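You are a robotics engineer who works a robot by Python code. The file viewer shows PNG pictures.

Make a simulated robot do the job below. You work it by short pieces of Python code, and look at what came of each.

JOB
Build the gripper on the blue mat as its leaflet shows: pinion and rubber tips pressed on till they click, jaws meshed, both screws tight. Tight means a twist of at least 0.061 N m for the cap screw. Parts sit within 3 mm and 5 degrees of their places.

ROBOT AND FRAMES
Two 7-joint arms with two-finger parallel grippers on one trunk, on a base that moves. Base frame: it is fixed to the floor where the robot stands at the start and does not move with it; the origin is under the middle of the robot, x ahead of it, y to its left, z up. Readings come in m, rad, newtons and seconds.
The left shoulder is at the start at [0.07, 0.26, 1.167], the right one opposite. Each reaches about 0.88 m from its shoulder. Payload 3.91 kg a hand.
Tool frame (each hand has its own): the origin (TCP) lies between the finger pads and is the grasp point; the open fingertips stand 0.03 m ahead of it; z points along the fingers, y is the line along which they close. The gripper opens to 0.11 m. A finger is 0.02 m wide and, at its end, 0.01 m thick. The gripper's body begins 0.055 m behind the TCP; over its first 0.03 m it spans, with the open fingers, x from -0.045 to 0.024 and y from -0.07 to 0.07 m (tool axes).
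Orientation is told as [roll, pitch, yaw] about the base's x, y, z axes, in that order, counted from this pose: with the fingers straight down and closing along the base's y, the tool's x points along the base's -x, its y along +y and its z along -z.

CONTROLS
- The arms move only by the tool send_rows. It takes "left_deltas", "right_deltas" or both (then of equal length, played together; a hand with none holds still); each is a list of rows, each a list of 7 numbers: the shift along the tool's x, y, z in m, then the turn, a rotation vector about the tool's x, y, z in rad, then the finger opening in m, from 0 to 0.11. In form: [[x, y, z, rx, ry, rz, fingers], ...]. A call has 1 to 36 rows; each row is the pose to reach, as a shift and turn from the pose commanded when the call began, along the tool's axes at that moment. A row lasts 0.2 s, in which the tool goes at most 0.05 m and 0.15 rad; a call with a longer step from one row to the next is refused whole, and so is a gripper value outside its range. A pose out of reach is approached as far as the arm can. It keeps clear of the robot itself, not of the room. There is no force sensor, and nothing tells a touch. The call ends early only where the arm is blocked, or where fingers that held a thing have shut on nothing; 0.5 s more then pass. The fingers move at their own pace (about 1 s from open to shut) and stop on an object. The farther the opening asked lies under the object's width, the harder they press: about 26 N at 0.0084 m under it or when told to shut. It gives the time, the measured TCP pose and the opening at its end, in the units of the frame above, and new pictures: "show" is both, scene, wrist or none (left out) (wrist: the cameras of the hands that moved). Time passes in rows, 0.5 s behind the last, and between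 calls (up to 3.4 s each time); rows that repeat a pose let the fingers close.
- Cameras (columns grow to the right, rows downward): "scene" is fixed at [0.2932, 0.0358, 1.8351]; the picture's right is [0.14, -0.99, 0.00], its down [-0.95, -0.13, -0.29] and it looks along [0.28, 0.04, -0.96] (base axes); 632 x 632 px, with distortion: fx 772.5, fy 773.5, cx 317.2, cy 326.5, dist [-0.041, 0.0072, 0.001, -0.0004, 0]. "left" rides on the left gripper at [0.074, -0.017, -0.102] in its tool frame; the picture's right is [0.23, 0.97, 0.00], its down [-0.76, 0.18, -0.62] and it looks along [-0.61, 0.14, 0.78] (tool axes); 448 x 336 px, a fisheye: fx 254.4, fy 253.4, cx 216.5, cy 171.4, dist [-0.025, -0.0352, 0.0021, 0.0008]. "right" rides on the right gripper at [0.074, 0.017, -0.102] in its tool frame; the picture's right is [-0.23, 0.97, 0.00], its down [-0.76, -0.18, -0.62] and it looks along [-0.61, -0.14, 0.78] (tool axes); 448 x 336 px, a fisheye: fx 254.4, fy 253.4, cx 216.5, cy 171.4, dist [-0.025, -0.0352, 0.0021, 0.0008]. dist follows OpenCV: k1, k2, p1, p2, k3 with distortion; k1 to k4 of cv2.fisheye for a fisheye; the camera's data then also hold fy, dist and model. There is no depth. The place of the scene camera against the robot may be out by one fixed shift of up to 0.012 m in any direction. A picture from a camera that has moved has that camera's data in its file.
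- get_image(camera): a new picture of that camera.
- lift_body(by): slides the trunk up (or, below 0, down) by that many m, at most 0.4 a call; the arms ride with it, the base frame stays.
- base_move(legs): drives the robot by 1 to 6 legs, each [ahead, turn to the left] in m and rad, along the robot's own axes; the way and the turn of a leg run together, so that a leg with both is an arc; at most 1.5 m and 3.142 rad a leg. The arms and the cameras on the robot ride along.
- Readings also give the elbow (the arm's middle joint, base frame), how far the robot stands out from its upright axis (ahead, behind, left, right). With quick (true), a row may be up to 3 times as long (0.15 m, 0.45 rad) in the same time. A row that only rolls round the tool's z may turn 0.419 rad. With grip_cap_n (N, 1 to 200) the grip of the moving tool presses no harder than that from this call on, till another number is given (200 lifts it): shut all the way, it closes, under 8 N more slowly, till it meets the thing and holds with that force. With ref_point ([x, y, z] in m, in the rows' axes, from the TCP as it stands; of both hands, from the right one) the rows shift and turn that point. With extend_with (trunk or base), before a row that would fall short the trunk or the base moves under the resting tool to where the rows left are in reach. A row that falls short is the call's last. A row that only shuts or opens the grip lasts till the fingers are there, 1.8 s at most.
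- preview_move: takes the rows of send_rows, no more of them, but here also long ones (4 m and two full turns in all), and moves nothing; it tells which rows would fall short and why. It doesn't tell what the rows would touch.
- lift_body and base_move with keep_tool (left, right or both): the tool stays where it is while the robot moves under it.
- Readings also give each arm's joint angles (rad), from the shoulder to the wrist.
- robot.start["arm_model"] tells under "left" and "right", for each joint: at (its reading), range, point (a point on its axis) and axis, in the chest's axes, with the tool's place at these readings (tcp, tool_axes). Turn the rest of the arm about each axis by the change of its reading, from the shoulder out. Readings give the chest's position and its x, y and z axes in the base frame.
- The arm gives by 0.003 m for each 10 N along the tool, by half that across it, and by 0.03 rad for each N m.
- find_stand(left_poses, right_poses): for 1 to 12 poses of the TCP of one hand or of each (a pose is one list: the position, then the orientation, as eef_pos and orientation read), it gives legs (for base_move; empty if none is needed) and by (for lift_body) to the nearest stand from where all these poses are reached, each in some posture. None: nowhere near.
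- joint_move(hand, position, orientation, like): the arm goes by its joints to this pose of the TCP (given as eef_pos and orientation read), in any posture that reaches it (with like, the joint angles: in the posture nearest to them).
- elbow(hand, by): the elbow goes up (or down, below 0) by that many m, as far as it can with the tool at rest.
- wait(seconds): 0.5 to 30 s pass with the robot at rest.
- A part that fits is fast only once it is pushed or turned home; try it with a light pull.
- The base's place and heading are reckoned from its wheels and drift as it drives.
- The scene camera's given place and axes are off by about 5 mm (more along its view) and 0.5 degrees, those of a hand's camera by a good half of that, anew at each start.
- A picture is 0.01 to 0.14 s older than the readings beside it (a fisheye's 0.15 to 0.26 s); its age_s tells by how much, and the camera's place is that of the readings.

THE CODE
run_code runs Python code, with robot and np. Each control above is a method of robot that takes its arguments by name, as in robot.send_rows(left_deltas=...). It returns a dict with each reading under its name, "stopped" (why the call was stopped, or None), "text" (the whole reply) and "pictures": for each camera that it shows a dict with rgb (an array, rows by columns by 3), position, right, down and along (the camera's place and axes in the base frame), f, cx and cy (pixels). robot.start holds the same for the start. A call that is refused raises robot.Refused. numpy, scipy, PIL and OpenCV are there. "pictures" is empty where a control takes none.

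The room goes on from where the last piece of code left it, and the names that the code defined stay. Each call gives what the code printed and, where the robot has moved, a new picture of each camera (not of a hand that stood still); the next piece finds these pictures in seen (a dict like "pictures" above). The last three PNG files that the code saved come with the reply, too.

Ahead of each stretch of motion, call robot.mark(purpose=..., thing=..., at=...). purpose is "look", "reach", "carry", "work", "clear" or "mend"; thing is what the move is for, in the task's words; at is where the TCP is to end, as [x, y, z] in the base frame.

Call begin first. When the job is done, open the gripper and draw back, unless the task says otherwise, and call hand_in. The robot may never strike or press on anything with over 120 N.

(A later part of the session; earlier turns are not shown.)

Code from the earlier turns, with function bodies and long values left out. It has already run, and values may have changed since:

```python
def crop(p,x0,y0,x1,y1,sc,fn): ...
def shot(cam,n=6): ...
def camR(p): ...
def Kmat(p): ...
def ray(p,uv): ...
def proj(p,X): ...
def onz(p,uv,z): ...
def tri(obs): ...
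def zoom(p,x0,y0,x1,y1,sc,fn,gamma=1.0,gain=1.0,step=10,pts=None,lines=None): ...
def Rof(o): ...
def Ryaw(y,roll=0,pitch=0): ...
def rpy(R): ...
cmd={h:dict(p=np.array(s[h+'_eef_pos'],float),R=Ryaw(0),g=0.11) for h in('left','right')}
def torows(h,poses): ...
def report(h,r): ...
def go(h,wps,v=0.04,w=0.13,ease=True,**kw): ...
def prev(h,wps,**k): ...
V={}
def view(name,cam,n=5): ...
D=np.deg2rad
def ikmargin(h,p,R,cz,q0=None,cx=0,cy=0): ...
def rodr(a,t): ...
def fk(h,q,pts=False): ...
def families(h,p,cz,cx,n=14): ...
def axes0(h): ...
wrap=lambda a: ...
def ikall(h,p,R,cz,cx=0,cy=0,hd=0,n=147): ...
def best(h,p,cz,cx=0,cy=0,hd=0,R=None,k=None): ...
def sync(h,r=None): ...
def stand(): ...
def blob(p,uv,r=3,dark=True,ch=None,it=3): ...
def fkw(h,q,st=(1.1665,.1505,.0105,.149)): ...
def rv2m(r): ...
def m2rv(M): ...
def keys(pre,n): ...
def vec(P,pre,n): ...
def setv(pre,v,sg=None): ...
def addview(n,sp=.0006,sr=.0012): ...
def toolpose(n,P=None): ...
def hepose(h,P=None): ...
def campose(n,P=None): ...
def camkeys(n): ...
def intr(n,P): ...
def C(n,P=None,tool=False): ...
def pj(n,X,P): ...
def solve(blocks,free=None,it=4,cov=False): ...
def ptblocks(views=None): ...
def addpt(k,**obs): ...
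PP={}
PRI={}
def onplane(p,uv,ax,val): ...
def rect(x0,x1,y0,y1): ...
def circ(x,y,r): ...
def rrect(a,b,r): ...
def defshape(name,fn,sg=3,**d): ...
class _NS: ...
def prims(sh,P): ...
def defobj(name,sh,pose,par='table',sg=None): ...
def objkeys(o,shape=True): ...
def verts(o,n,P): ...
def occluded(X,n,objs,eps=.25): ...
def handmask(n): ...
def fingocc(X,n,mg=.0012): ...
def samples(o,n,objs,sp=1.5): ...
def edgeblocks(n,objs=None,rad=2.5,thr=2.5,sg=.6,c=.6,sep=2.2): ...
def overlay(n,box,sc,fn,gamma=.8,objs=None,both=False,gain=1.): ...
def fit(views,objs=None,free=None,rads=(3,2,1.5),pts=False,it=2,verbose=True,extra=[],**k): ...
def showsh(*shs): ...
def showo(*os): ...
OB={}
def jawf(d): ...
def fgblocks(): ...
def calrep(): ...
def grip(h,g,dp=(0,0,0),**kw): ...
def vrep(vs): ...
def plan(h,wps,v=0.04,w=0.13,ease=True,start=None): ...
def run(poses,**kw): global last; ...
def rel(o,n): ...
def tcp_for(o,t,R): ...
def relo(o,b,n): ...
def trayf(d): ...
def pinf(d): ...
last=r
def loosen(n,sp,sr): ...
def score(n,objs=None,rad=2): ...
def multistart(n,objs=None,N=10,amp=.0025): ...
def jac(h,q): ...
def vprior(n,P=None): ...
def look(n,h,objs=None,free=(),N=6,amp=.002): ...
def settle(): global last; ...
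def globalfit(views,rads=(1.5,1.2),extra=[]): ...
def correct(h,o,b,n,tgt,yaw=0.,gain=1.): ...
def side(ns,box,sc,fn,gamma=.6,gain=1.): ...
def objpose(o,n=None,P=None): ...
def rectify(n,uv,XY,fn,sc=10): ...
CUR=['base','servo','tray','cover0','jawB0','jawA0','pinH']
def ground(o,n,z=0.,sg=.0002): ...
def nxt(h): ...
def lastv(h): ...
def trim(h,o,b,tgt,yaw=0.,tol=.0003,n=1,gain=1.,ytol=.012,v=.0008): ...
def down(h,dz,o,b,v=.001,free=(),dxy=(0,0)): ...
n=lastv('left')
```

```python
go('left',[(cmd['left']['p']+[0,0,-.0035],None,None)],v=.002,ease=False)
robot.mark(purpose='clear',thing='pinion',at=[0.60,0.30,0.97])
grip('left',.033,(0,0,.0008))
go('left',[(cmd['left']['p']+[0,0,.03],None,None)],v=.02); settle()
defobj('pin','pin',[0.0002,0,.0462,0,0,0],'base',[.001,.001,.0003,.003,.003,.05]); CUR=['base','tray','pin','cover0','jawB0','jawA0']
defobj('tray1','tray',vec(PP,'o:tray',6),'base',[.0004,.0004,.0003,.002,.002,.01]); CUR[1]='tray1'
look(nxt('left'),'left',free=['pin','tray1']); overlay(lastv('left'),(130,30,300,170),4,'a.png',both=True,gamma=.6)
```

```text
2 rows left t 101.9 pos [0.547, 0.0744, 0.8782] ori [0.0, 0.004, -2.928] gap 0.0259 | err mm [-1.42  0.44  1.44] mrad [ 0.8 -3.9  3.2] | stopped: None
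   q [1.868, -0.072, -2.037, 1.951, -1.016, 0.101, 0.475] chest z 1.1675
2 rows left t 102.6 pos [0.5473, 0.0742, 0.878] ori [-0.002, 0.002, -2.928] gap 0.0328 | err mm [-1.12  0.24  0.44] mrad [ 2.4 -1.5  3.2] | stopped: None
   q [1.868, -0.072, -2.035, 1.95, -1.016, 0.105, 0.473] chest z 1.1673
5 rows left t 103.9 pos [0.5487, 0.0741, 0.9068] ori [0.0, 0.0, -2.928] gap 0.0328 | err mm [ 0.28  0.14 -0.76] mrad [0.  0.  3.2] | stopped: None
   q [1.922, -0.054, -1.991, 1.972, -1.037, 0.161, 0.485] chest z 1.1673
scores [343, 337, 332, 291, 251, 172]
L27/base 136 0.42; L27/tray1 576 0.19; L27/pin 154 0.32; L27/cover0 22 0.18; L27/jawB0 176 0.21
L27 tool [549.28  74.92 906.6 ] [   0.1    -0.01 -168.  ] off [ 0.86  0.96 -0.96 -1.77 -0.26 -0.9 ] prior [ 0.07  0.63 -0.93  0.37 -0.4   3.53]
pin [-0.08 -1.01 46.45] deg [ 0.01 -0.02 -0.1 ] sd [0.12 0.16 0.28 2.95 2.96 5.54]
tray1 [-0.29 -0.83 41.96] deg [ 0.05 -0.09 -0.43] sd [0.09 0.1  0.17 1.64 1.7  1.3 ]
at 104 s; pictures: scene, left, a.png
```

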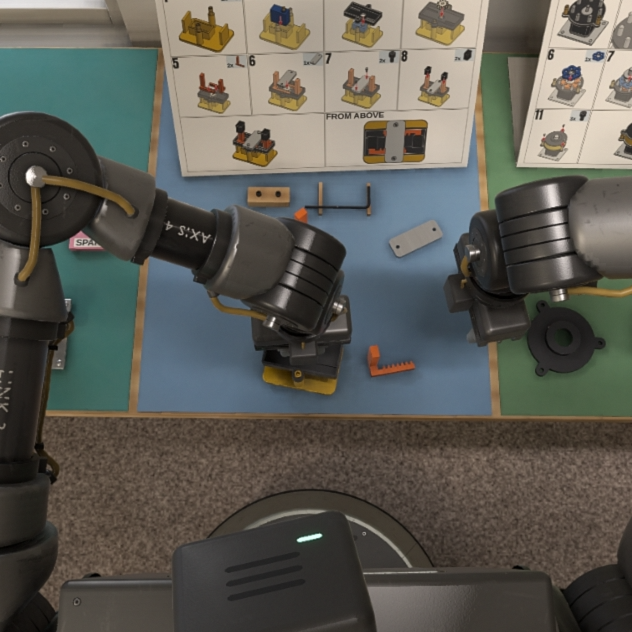

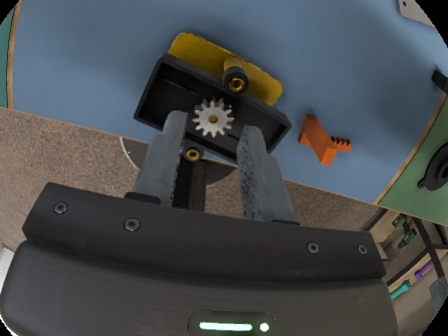

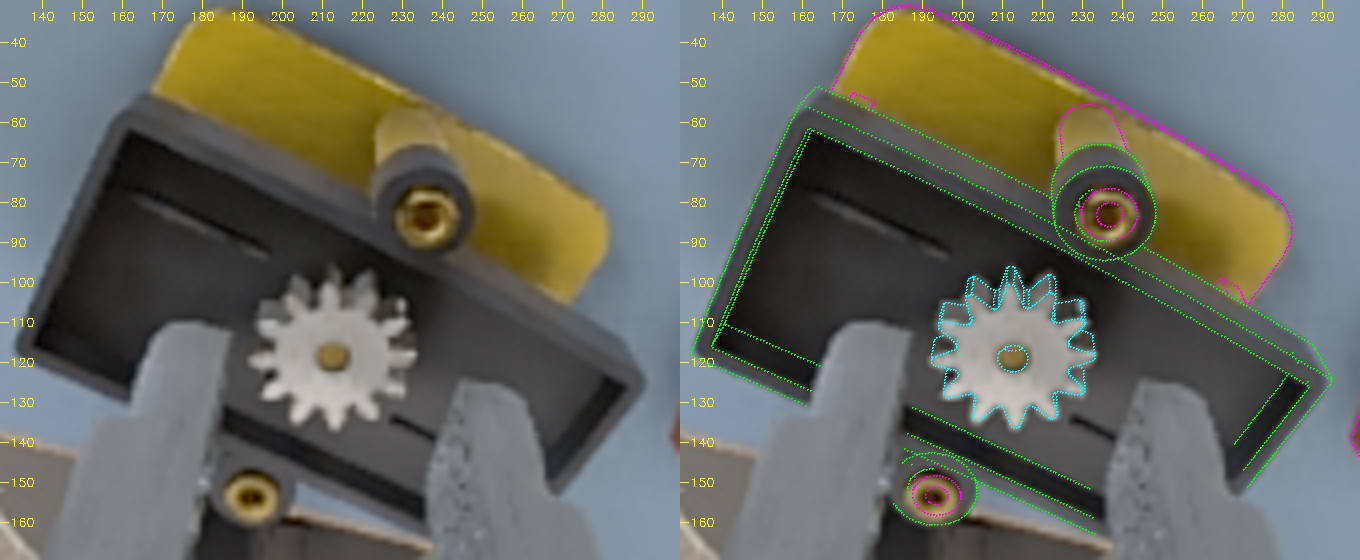

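```python
def rebase(tag,objs):
    """new pose variables for the assembly from now on"""
    global CUR
    m={o:o.rstrip('0123456789_')+'_'+str(tag) for o in objs}
    for o,k in m.items():
        OB[k]=dict(OB[o]); OB[k]['par']=m.get(OB[o]['par'],OB[o]['par'])
        for i in range(6): PP[f'o:{k}:{i}']=PP[f'o:{o}:{i}']; PRI[f'o:{k}:{i}']=PRI[f'o:{o}:{i}']
    CUR=[m.get(o,o) for o in CUR]; return m
rebase(2,['base','tray1','pin']); V['L27']['objs']=list(CUR); print(CUR)
for i in(0,1): PRI[f'o:tray_2:{i}']=(0,.0004); PP[f'o:tray_2:{i}']=0; PP[f'o:pin_2:{i}']=0
PP['o:base_2:0']-=.0007
t,R=objpose('jawB0'); yB=PP['o:jawB0:5']+np.pi
robot.mark(purpose='reach',thing='first jaw',at=[float(t[0]),float(t[1]),0.861])
pl=plan('left',[(cmd['left']['p']+[0,.02,.025],None,None),([0.60,0.30,0.97],Ryaw(D(200)),.033)],v=.04)
pr=plan('right',[([t[0]+.004,t[1]-.02,0.93],Ryaw(yB),.034),([t[0],t[1],0.90],None,None),([t[0],t[1],0.8615],None,None)],v=.02)
run({'left':pl,'right':pr}); settle()
S7=view('S7','scene'); S7['objs']=['base_2','tray_2','pin_2','jawA0']
look(nxt('right'),'right'); look(nxt('left'),'left')
fit(['S7','L27',lastv('right'),lastv('left')],free=lambda k:k.startswith(('v:','o:base_2','o:tray_2','o:pin_2')),rads=(2,1.5,1.2)); showo('base_2','tray_2','pin_2')
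print(rel('jawB0',lastv('right'))*1e3); overlay(lastv('right'),(120,20,330,215),4.5,'a.png'); overlay('S7',(250,315,360,405),6,'b.png',both=True,gamma=.6)
```

```text
['base_2', 'tray_2', 'pin_2', 'cover0', 'jawB0', 'jawA0']
13 rows left t 107.3 pos [0.5995, 0.3023, 0.9707] ori [-0.001, 0.002, -2.792] gap 0.0328 | err mm [-0.5  2.3  0.7] mrad [ 1.6 -1.5  0.5] | stopped: None
   q [2.1, 0.487, -2.157, 1.998, -1.094, 0.293, 0.072] chest z 1.1676
13 rows right t 107.3 pos [0.5589, -0.0181, 0.8624] ori [0.001, 0.004, 1.89] gap 0.0331 | err mm [-1.3   0.67  0.9 ] mrad [-4.1 -0.3  5. ] | stopped: None
   q [1.833, 0.136, -2.094, 2.117, -1.026, -0.012, 1.738] chest z 1.1676
scores [781, 781, 781, 781, 781, 515]
R20/base_2 81 0.37; R20/tray_2 60 0.19; R20/cover0 93 0.20; R20/jawB0 260 0.26; R20/jawA0 207 0.17
R20 tool [559.69 -18.3  862.07] [  0.07   0.32 108.18] off [-0.51  0.47  0.57 -5.74 -0.64  3.11] prior [-0.62  0.64  0.9  -4.85 -0.12  4.75]
scores [588, 586, 586, 586, 585, 585]
L28/base_2 110 0.50; L28/tray_2 133 0.34; L28/pin_2 51 0.33; L28/cover0 30 0.14; L28/jawB0 52 0.37; L28/jawA0 186 0.16
L28 tool [599.74 301.5  968.87] [  -0.03    0.1  -159.97] off [-0.26  1.5  -1.13  1.07 -1.46  0.45] prior [-0.63  1.69  0.45  2.48 -0.55  2.34]
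S7/base_2 173 0.28; S7/tray_2 314 0.20; S7/pin_2 53 0.17; S7/jawA0 78 0.31; L27/base_2 150 0.29; L27/tray_2 590 0.19; L27/pin_2 156 0.31; L27/cover0 23 0.17; L27/jawB0 170 0.17; R20/base_2 88 0.53; R20/tray_2 58 0.24; R20/cover0 92 0.16; R20/jawB0 270 0.27; R20/jawA0 207 0.21; L28/base_2 103 0.42; L28/tray_2 130 0.23; L28/pin_2 51 0.38; L28/cover0 30 0.08; L28/jawB0 52 0.38; L28/jawA0 186 0.14
base_2 [546.92  73.93   0.  ] deg [  0.     0.   -93.44] sd [0.07 0.06 0.   0.   0.   1.71]
tray_2 [-0.11 -0.09 41.66] deg [ 0.07 -0.06 -0.16] sd [0.06 0.07 0.1  1.55 1.44 1.84]
pin_2 [-0.01 -0.08 46.57] deg [ 0.   -0.01  0.04] sd [0.09 0.11 0.2  2.94 2.94 5.19]
[  -0.2731   -0.4252  -61.2518    1.6153   -6.0878 3138.4002]
at 108 s; pictures: scene, right, left, a.png, b.png
```

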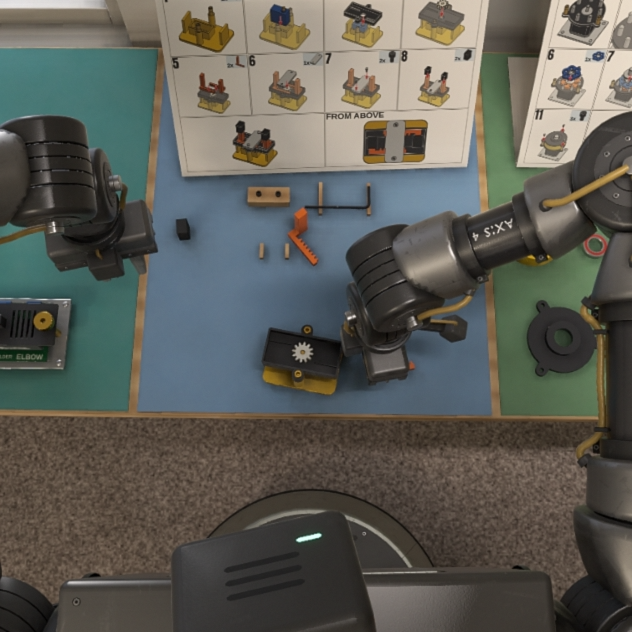

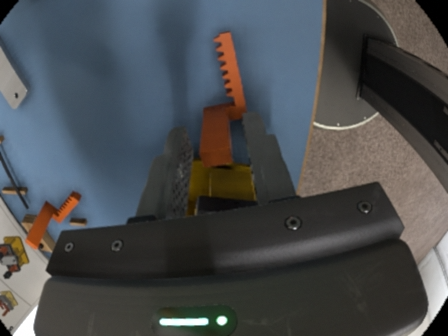

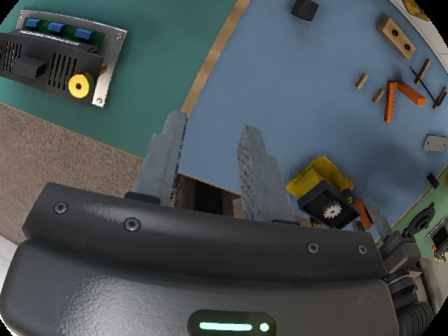

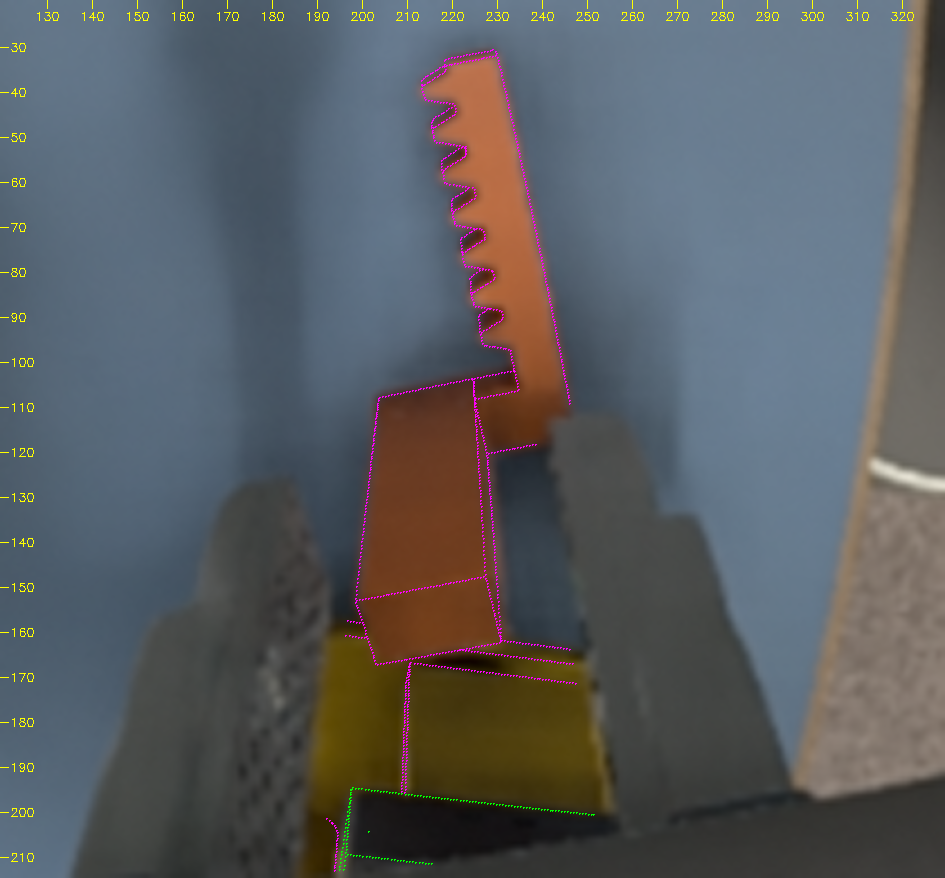

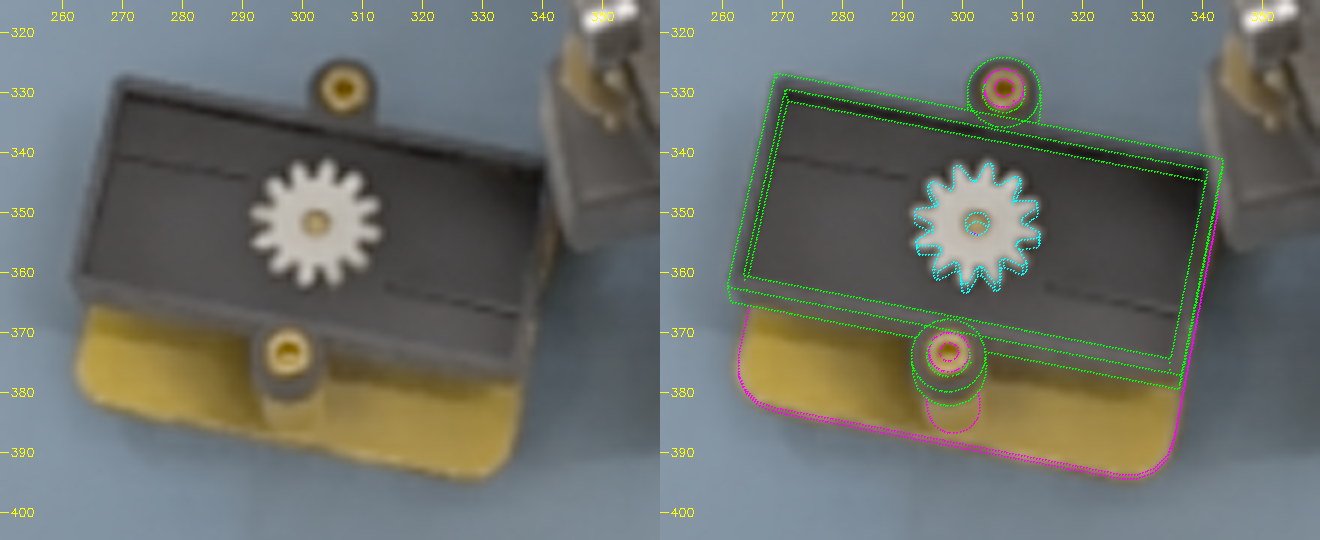

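```python
x=rel('jawB0',lastv('right')); grip('right',0.0); settle(); x[1]=0; x[3]=0
defobj('jawH','jaw',x,'right',[.002,.001,.001,.01,.005,.02]); CUR=['base_2','tray_2','pin_2','cover0','jawH','jawA0']
look(nxt('right'),'right',free=['jawH'],N=3); ground('jawH',lastv('right'),sg=.00005); JV=[lastv('right')]
assert last['right_finger_gap']>.012
def inframe(o,n,uv,z):
    t,R=objpose(o,n); c=C(n); d=ray(c,uv)@R; q=(c['position']-t)@R; return (q+d*((z-q[2])/d[:,2])[:,None])*1e3
print('rib foot',inframe('trayH','L5',[(186,113.8),(145,106),(237,150.5),(278,159.5)],.00425).round(1).tolist(),'top(2mm)',inframe('trayH','L5',[(186,115.8),(186,117.6),(237,153),(278,162)],.00625).round(1).tolist())
t,R=objpose('base_2'); P1=t+R@[-.036,.0003,.0458+.0612]
robot.mark(purpose='carry',thing='first jaw',at=[float(v) for v in P1])
p0=cmd['right']['p']
go('right',[([p0[0],p0[1],.925],None,None),([p0[0],p0[1]+.025,.94],None,None),([P1[0],P1[1]-.006,.94],Ryaw(D(86.5)),None),([P1[0],P1[1],.926],None,None)],v=.03); settle()
look(nxt('right'),'right',free=['jawH']); print(relo('jawH','tray_2',lastv('right'))*1e3); overlay(lastv('right'),(150,5,290,175),5,'b.png',both=True,gamma=.6)
```

```text
1 rows right t 108.5 pos [0.5591, -0.018, 0.8624] ori [0.001, 0.004, 1.89] gap 0.0154 | err mm [-1.1   0.77  0.9 ] mrad [-4.1 -0.3  5. ] | stopped: None
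   q [1.833, 0.136, -2.093, 2.117, -1.028, -0.012, 1.738] chest z 1.1676
scores [419, 419, 418]
R21/base_2 40 0.35; R21/tray_2 15 0.19; R21/cover0 90 0.16; R21/jawH 218 0.22; R21/jawA0 200 0.19
R21 tool [559.35 -19.05 862.49] [  0.01   0.36 108.26] off [-0.85 -0.28  0.99 -6.11 -1.76  4.42] prior [-0.35  0.64  0.76 -4.87 -0.81  4.67]
jawH [ -0.35  -0.16 -61.58] deg [  0.13   0.11 179.89] sd [0.14 0.1  0.37 7.88 3.01 2.29]
ground dz -0.6016619233735199
jawH [ -0.18  -0.17 -62.17] deg [  0.13   0.26 179.9 ] sd [0.08 0.1  0.05 7.76 2.31 2.25]
rib foot [[-17.6, 9.5, 4.3], [-41.9, 10.0, 4.3], [17.4, -8.6, 4.3], [45.3, -9.0, 4.3]] top(2mm) [[-17.3, 9.3, 6.3], [-17.1, 8.1, 6.3], [17.4, -9.1, 6.3], [45.1, -9.6, 6.3]]
10 rows right t 111.4 pos [0.5503, 0.1092, 0.9266] ori [-0.001, -0.003, 1.515] gap 0.0151 | err mm [ 0.92 -0.64  0.6 ] mrad [ 2.9 -1.2  5.3] | stopped: None
   q [1.934, -0.136, -1.927, 1.841, -1.084, 0.241, 2.178] chest z 1.1675
scores [1081, 1081, 1081, 823, 666, 446]
R22/base_2 157 0.35; R22/tray_2 564 0.24; R22/pin_2 87 0.41; R22/cover0 40 0.09; R22/jawH 209 0.27; R22/jawA0 175 0.29
R22 tool [549.28 109.54 926.07] [-0.   -0.15 86.7 ] off [-0.09 -0.3   0.07  2.64 -0.23  3.52] prior [ 0.39  0.02  0.54  2.5  -0.77  3.43]
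jawH [ -0.5   -0.22 -62.17] deg [  0.2    0.37 179.87] sd [0.1  0.11 0.05 8.68 2.44 2.48]
[-35.2271   0.4707  21.96    -4.6376  -2.7756   3.0811]
at 112 s; pictures: scene, right, b.png
```

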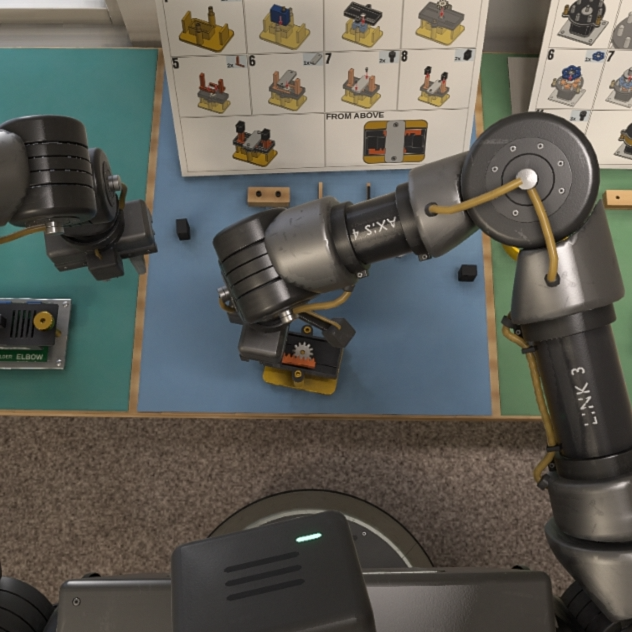

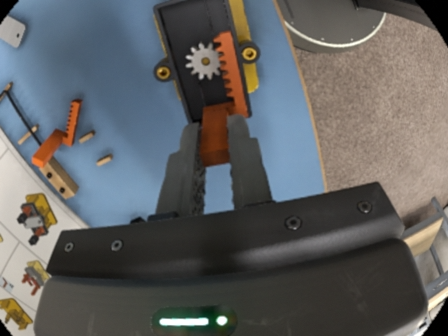

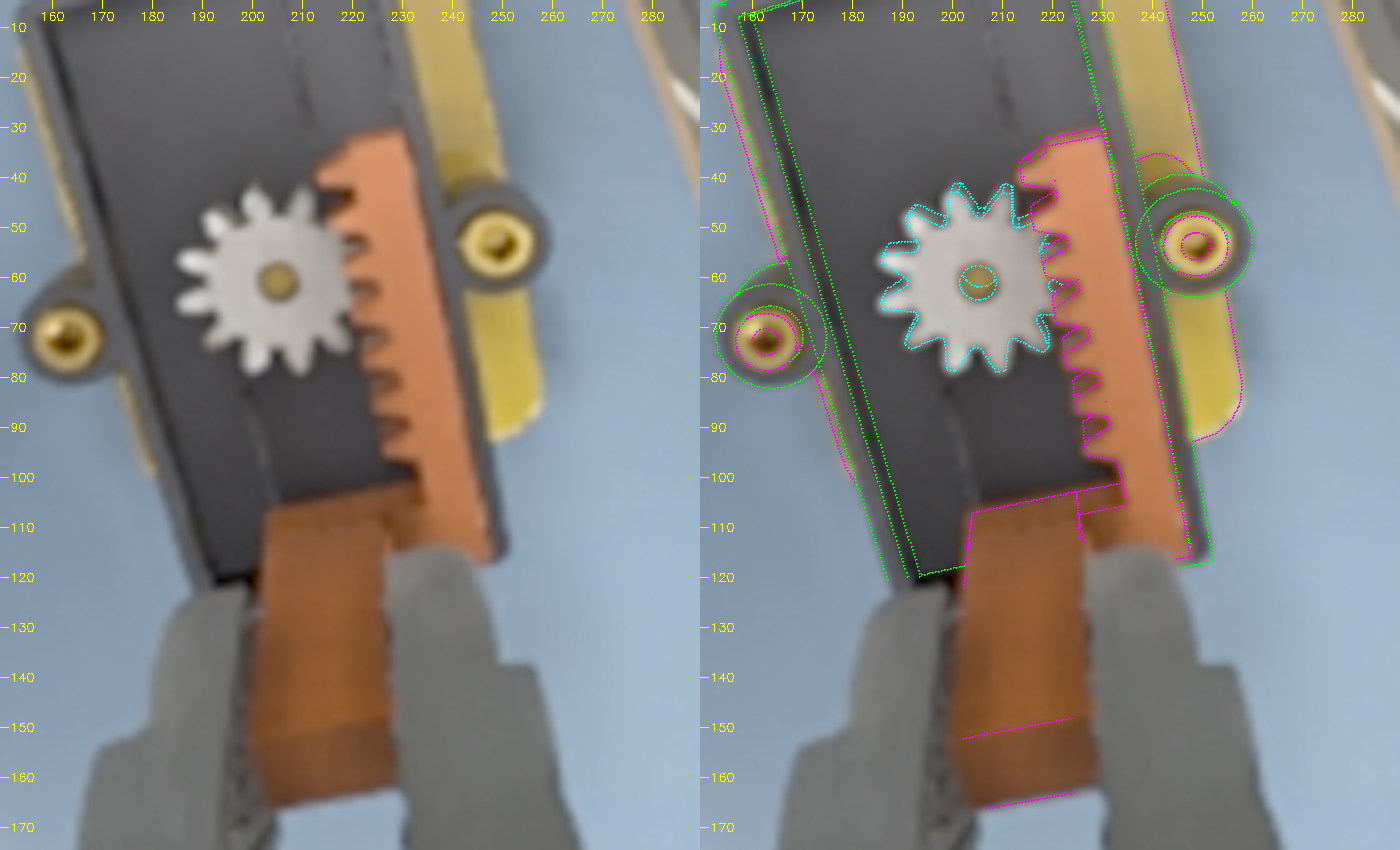

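```python
PRI['s:jaw:pt']=(.006283,.00001)
fit(['R20','R22'],free=lambda k:k.startswith(('v:','o:jawH:','o:pin_2','o:tray_2')) or k in ['s:jaw:'+x for x in('t0','L','wr','wt','yt','yr','y0','pt','a')],rads=(1.5,1.2,1.2),sep=1.6); showsh('jaw'); showo('jawH','pin_2','tray_2')
def jawtarget(sgn,pin,tray,n):
    p=relo(pin,tray,n); mid=PP['s:jaw:t0']+3.5*PP['s:jaw:pt']
    return np.array([p[0]+sgn*(.012*p[5]-mid),sgn*(PP['s:jaw:y0']-PP['s:tray:ib']+.0004),0])
TG=jawtarget(1,'pin_2','tray_2','R22'); print(TG*1e3,relo('jawH','tray_2','R22')*1e3)
e=trim('right','jawH','tray_2',TG+[0,0,.015],v=.002,ytol=.008)
overlay(lastv('right'),(170,15,270,130),7,'b.png',both=True,gamma=.6)
```

```text
R20/base_2 74 0.47; R20/tray_2 57 0.24; R20/cover0 93 0.15; R20/jawB0 302 0.22; R20/jawA0 229 0.19; R22/base_2 175 0.37; R22/tray_2 554 0.24; R22/pin_2 129 0.38; R22/cover0 48 0.10; R22/jawH 229 0.25; R22/jawA0 223 0.21
jaw {'a': 4.98, 'b': 7.5, 'h': 56.77, 't': 7.91, 'y0': 21.22, 'yr': 14.24, 'yt': 10.27, 'L': 55.21, 't0': 13.86, 'pt': 6.28, 'wr': 2.29, 'wt': 0.74}
jawH [ -0.3   -0.16 -62.18] deg [  0.39  -0.02 179.82] sd [0.11 0.12 0.05 8.63 2.93 2.45]
pin_2 [-0.24  0.22 46.37] deg [-0.01  0.02  0.23] sd [0.12 0.11 0.29 2.98 2.98 6.1 ]
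tray_2 [-0.23  0.11 41.45] deg [ 0.12 -0.07 -0.16] sd [0.1  0.07 0.15 1.84 1.73 1.02]
[-35.7687   0.2273   0.    ] [-35.4086   0.4015  22.1086  -9.814    3.6227   2.0216]
4 rows right t 113.2 pos [0.55, 0.1106, 0.9184] ori [-0.001, -0.003, 1.515] gap 0.0151 | err mm [ 0.76  0.4  -0.49] mrad [ 2.9 -1.2  5.3] | stopped: None
   q [1.92, -0.141, -1.936, 1.836, -1.082, 0.229, 2.178] chest z 1.1675
scores [993, 993, 989]
R23/base_2 167 0.33; R23/tray_2 462 0.25; R23/pin_2 103 0.36; R23/cover0 36 0.13; R23/jawH 206 0.24; R23/jawA0 193 0.37
R23 tool [549.12 111.27 919.  ] [ 0.05 -0.09 86.68] off [-0.12  1.06  0.11  1.56  0.76  3.22] prior [-0.08  1.1  -0.48  2.47 -0.9   3.49]
  -> [-36.9529  -0.1116  15.1074  -9.7739   3.0069   1.7466]
at 114 s; pictures: scene, right, b.png
```

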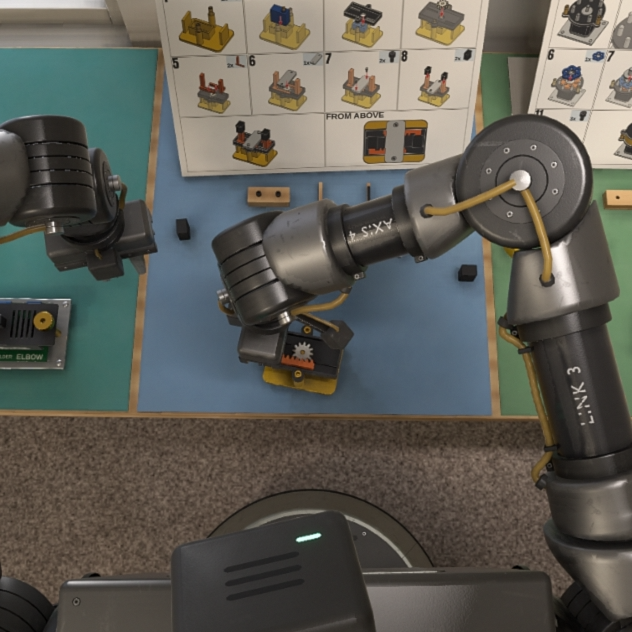

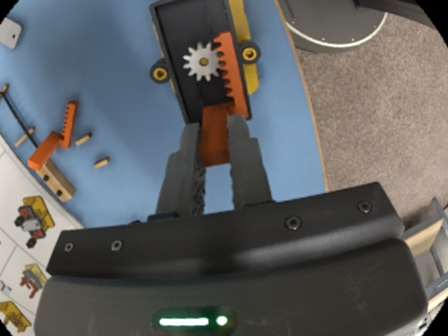

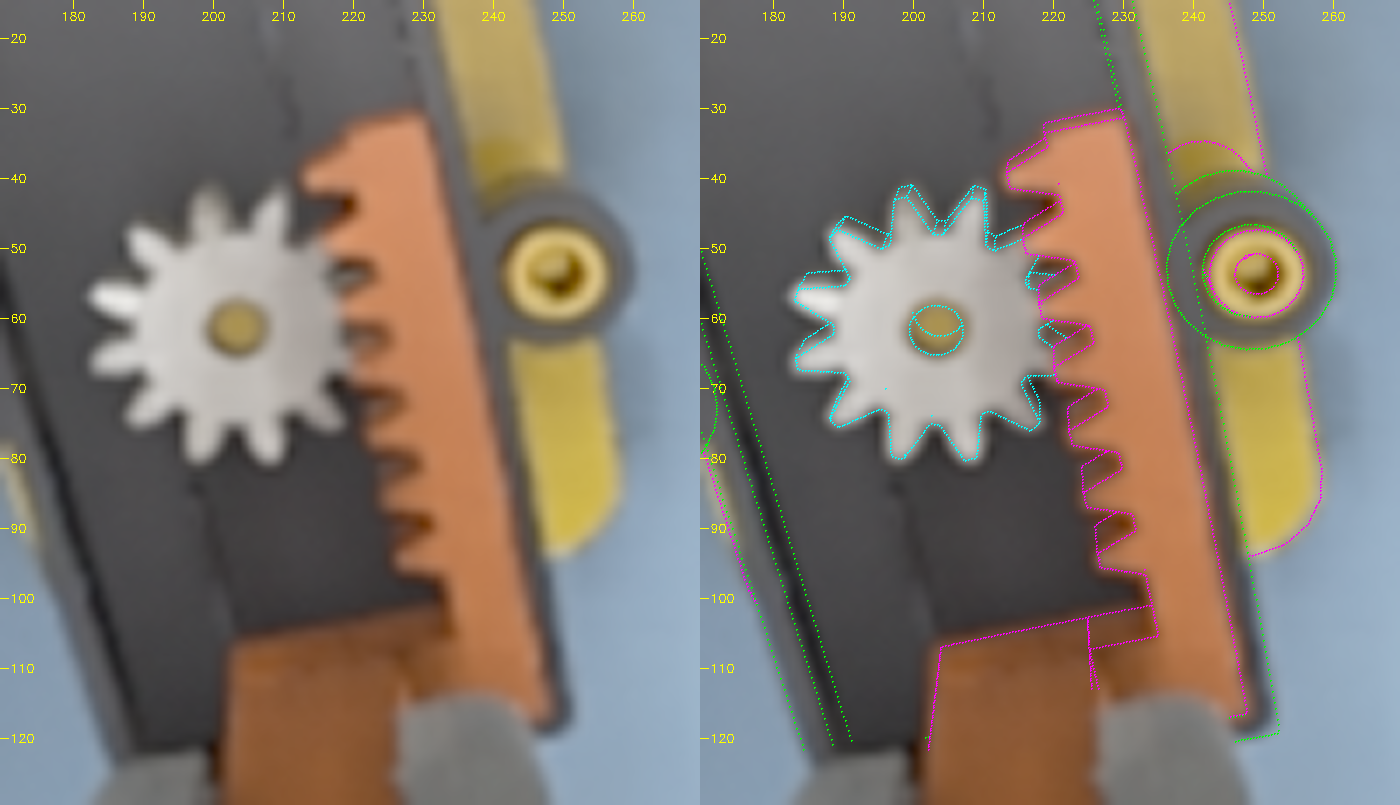

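```python
TG[1]+=.0001
e=trim('right','jawH','tray_2',TG+[0,0,.0145],n=2)
if np.hypot(*(e[:2]-TG[:2]))<.0004: e=down('right',.004,'jawH','tray_2')
overlay(lastv('right'),(170,15,270,130),7,'b.png',both=True,gamma=.6)
```

```text
2 rows right t 114.5 pos [0.5476, 0.1081, 0.9177] ori [-0.001, -0.003, 1.515] gap 0.0151 | err mm [-2.   -0.89 -0.59] mrad [ 2.9 -1.2  5.3] | stopped: None
   q [1.918, -0.138, -1.936, 1.841, -1.08, 0.223, 2.18] chest z 1.1675
scores [1048, 1048, 517]
R24/base_2 173 0.39; R24/tray_2 474 0.23; R24/pin_2 112 0.39; R24/cover0 33 0.12; R24/jawH 203 0.24; R24/jawA0 190 0.29
R24 tool [549.02 109.81 918.39] [ 0.01 -0.15 86.66] off [-0.59  0.81  0.1   2.59  0.07  2.74] prior [-0.88  0.42  0.04  2.25 -0.5   3.78]
  -> [-35.5542  -0.0912  14.4888  -9.1528   4.0752   1.2658]
1 rows right t 115.2 pos [0.5478, 0.1086, 0.9174] ori [-0.001, -0.003, 1.515] gap 0.0151 | err mm [-2.24 -0.58 -0.9 ] mrad [ 2.9 -1.2  5.3] | stopped: None
   q [1.918, -0.14, -1.936, 1.838, -1.082, 0.225, 2.178] chest z 1.1675
scores [1041, 1041, 1041]
R25/base_2 173 0.38; R25/tray_2 467 0.25; R25/pin_2 116 0.36; R25/cover0 34 0.13; R25/jawH 203 0.26; R25/jawA0 190 0.30
R25 tool [548.97 109.81 918.35] [ 0.01 -0.13 86.66] off [-1.06  0.63  0.05  2.32 -0.01  2.87] prior [-1.31  0.27  0.03  2.26 -0.53  3.83]
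  -> [-35.5359  -0.1261  14.4529  -9.0512   3.8146   1.3954]
at 116 s; pictures: scene, b.png
```

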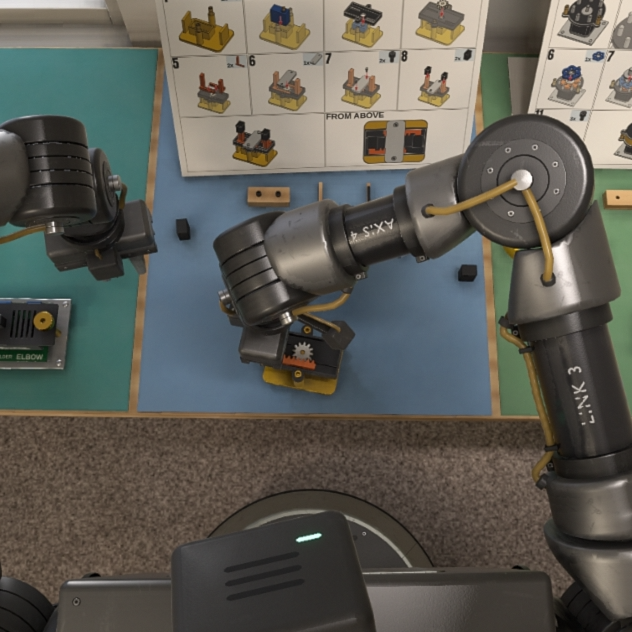

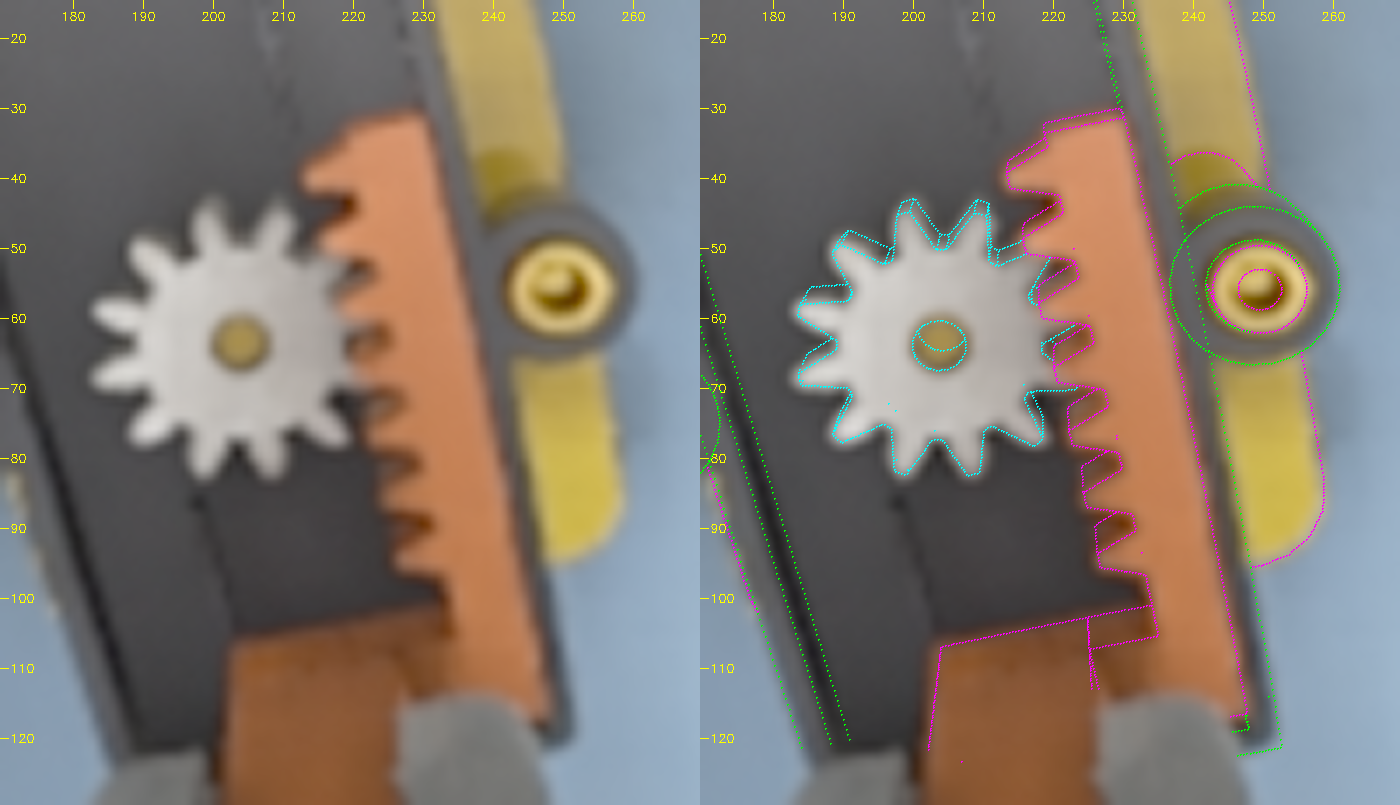

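```python
p0=cmd['right']['p']
go('right',[(p0+[.0004,.0001,-.0006],None,None),(p0+[.0004,.0001,-.0035],None,None)],v=.0008,ease=False); settle()
look(nxt('right'),'right',N=3,amp=.001); print(relo('jawH','tray_2',lastv('right'))*1e3)
overlay(lastv('right'),(170,15,270,170),6,'b.png',both=True,gamma=.6)
```

```text
5 rows right t 117.0 pos [0.5495, 0.1091, 0.9167] ori [0.004, 0.0, 1.512] gap 0.0151 | err mm [-0.94 -0.18  1.9 ] mrad [0.2 4.  2.3] | stopped: None
   q [1.915, -0.141, -1.939, 1.831, -1.084, 0.23, 2.171] chest z 1.1676
scores [1048, 1048, 393]
R26/base_2 158 0.41; R26/tray_2 583 0.26; R26/pin_2 93 0.57; R26/cover0 30 0.16; R26/jawH 213 0.23; R26/jawA0 195 0.35
R26 tool [549.79 109.47 917.54] [ 0.28  0.14 86.61] off [-0.65  0.19  2.74 -2.11  5.03  1.9 ] prior [-0.18  0.11  2.37 -1.87  2.79  1.41]
[-34.9601   0.4101  13.6453 -13.7997  -0.9211   0.3922]
at 117 s; pictures: scene, b.png
```

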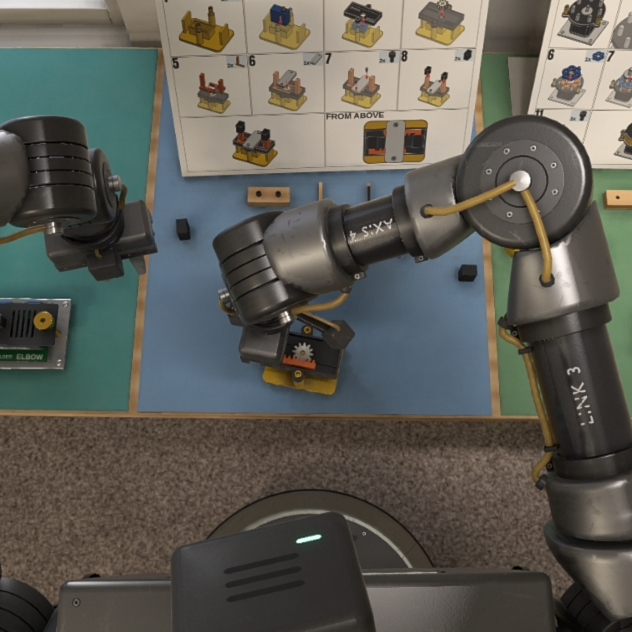

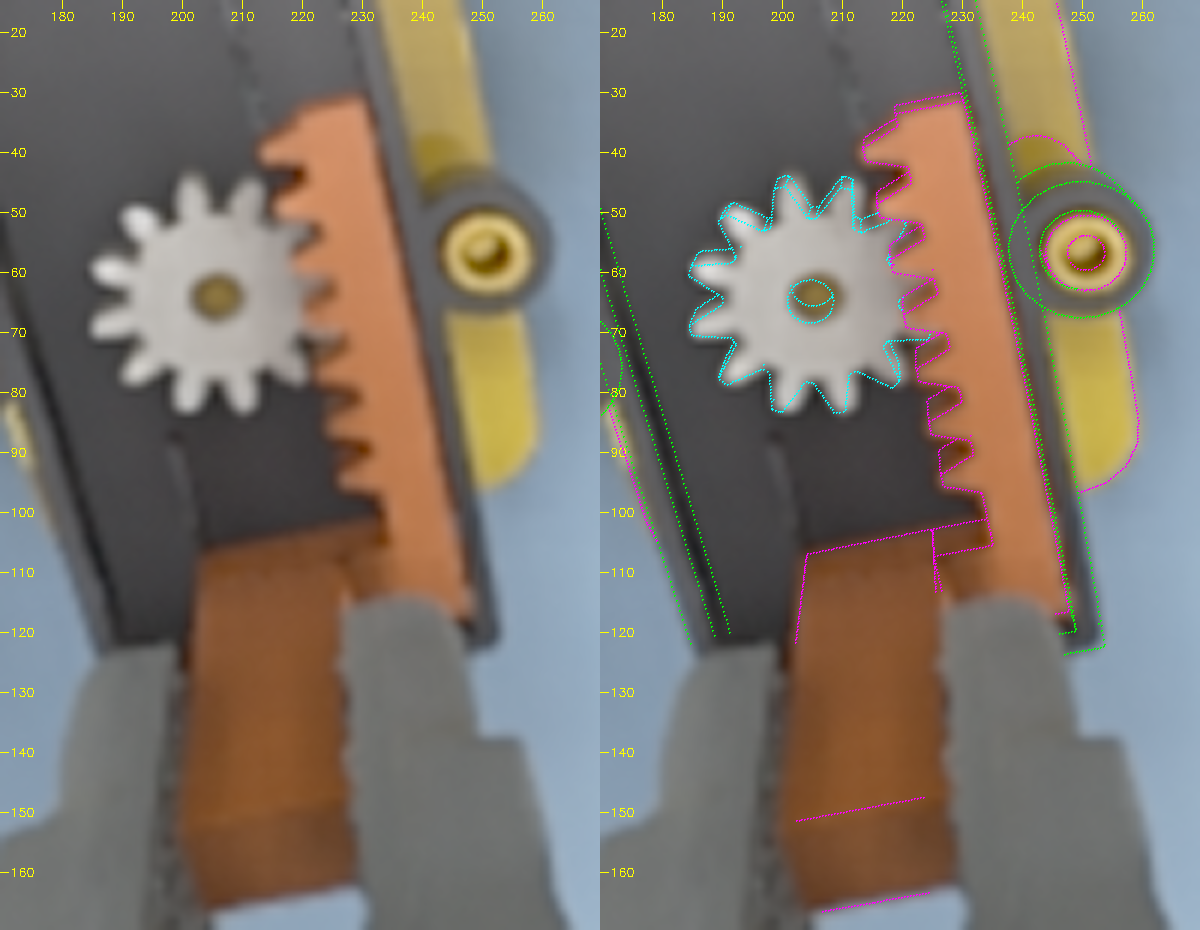

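```python
p0=cmd['right']['p']
go('right',[(p0+[-.0003,.0002,.0014],None,None),(p0+[-.0004,.0007,.0014],None,None)],v=.0006,ease=False); settle()
look(nxt('right'),'right',N=3,amp=.001,free=['pin_2']); print(relo('jawH','tray_2',lastv('right'))*1e3)
overlay(lastv('right'),(190,25,260,125),10,'b.png',both=True,gamma=.6)
```

```text
4 rows right t 118.3 pos [0.5493, 0.1091, 0.9168] ori [0.002, 0.002, 1.514] gap 0.0151 | err mm [-0.74 -0.88  0.6 ] mrad [-1.9  2.1  4.3] | stopped: None
   q [1.915, -0.141, -1.939, 1.833, -1.084, 0.229, 2.173] chest z 1.1674
scores [1039, 1039, 1039]
R27/base_2 163 0.40; R27/tray_2 585 0.25; R27/pin_2 104 0.33; R27/cover0 29 0.07; R27/jawH 210 0.22; R27/jawA0 197 0.36
R27 tool [549.57 109.49 917.54] [ 0.18  0.11 86.65] off [-0.47 -0.5   1.34 -1.81  3.31  2.58] prior [-0.14 -0.76  0.94 -2.16  1.29  2.71]
pin_2 [-0.29 -0.51 46.32] deg [0.01 0.03 0.58] sd [0.12 0.09 0.29 2.98 2.99 6.33]
[-34.9833   0.2944  13.645  -12.1044  -0.5133   1.0782]
at 119 s; pictures: scene, b.png
```

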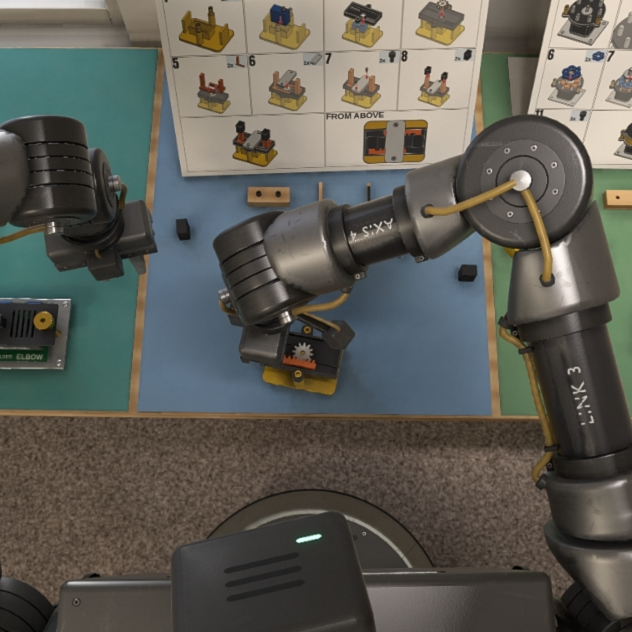

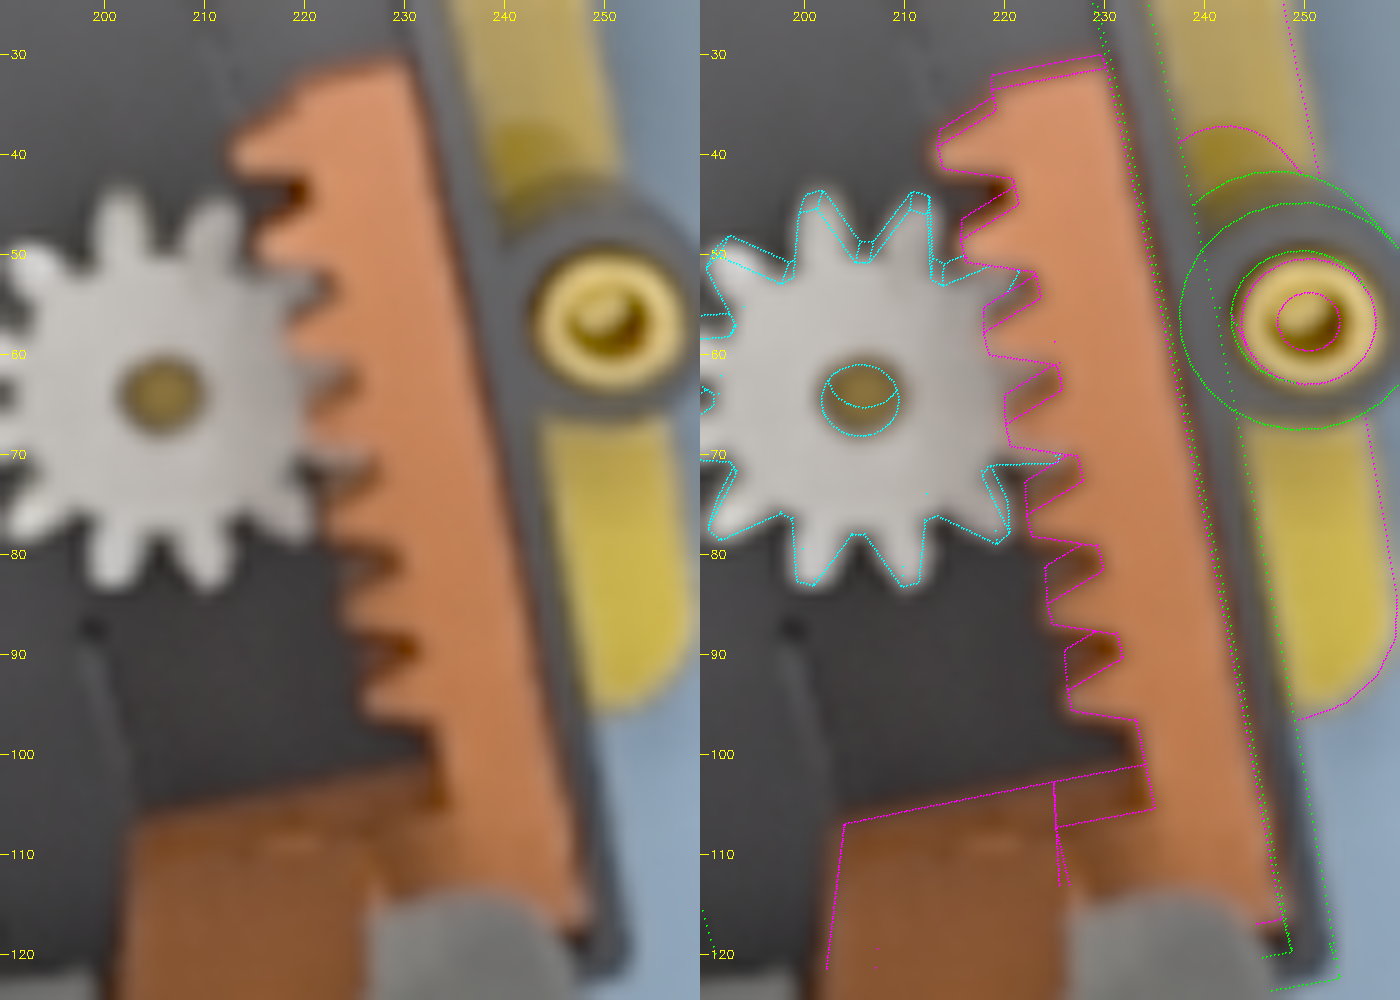

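```python
e=down('right',-.0018,'jawH','tray_2',free=['pin_2'])
TG=jawtarget(1,'pin_2','tray_2',lastv('right')); print(TG*1e3)
e=trim('right','jawH','tray_2',TG+[0,0,.0142],n=1,tol=.0003)
overlay(lastv('right'),(190,25,260,125),10,'b.png',both=True,gamma=.6)
```

```text
2 rows right t 119.3 pos [0.5493, 0.109, 0.917] ori [0.0, -0.001, 1.513] gap 0.0151 | err mm [-0.74 -0.98 -1.  ] mrad [ 1.  -0.1  3.3] | stopped: None
   q [1.915, -0.14, -1.937, 1.836, -1.084, 0.225, 2.175] chest z 1.1674
scores [1012, 1012, 977]
R28/base_2 163 0.41; R28/tray_2 584 0.28; R28/pin_2 104 0.38; R28/cover0 33 0.08; R28/jawH 202 0.20; R28/jawA0 192 0.29
R28 tool [549.55 109.44 917.69] [ 0.07 -0.03 86.66] off [-0.48 -0.54 -0.31  0.55  1.21  2.85] prior [-0.72 -0.39 -0.83  0.47 -0.42  2.83]
pin_2 [-0.32 -0.41 46.34] deg [0.01 0.02 0.69] sd [0.12 0.09 0.29 2.98 2.99 6.49]
  -> [-35.0916   0.4059  13.793  -10.1537   1.9695   1.3635]
[-35.7545   0.2273   0.    ]
1 rows right t 120.2 pos [0.5503, 0.1108, 0.9189] ori [-0.002, -0.003, 1.513] gap 0.0151 | err mm [0.4  0.14 0.5 ] mrad [ 2.9 -2.2  3.3] | stopped: None
   q [1.916, -0.141, -1.936, 1.834, -1.084, 0.225, 2.175] chest z 1.1674
scores [1080, 1079, 1079]
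R29/base_2 165 0.43; R29/tray_2 569 0.25; R29/pin_2 77 0.47; R29/cover0 36 0.09; R29/jawH 205 0.22; R29/jawA0 192 0.31
R29 tool [549.53 110.56 918.65] [ 0.08 -0.09 86.66] off [-0.37 -0.1   0.25  1.72  1.21  2.75] prior [ 0.03  0.34 -0.35  2.2  -1.16  2.67]
  -> [-36.2743   0.3038  14.7572 -10.2319   3.1341   1.275 ]
at 121 s; pictures: scene, b.png
```

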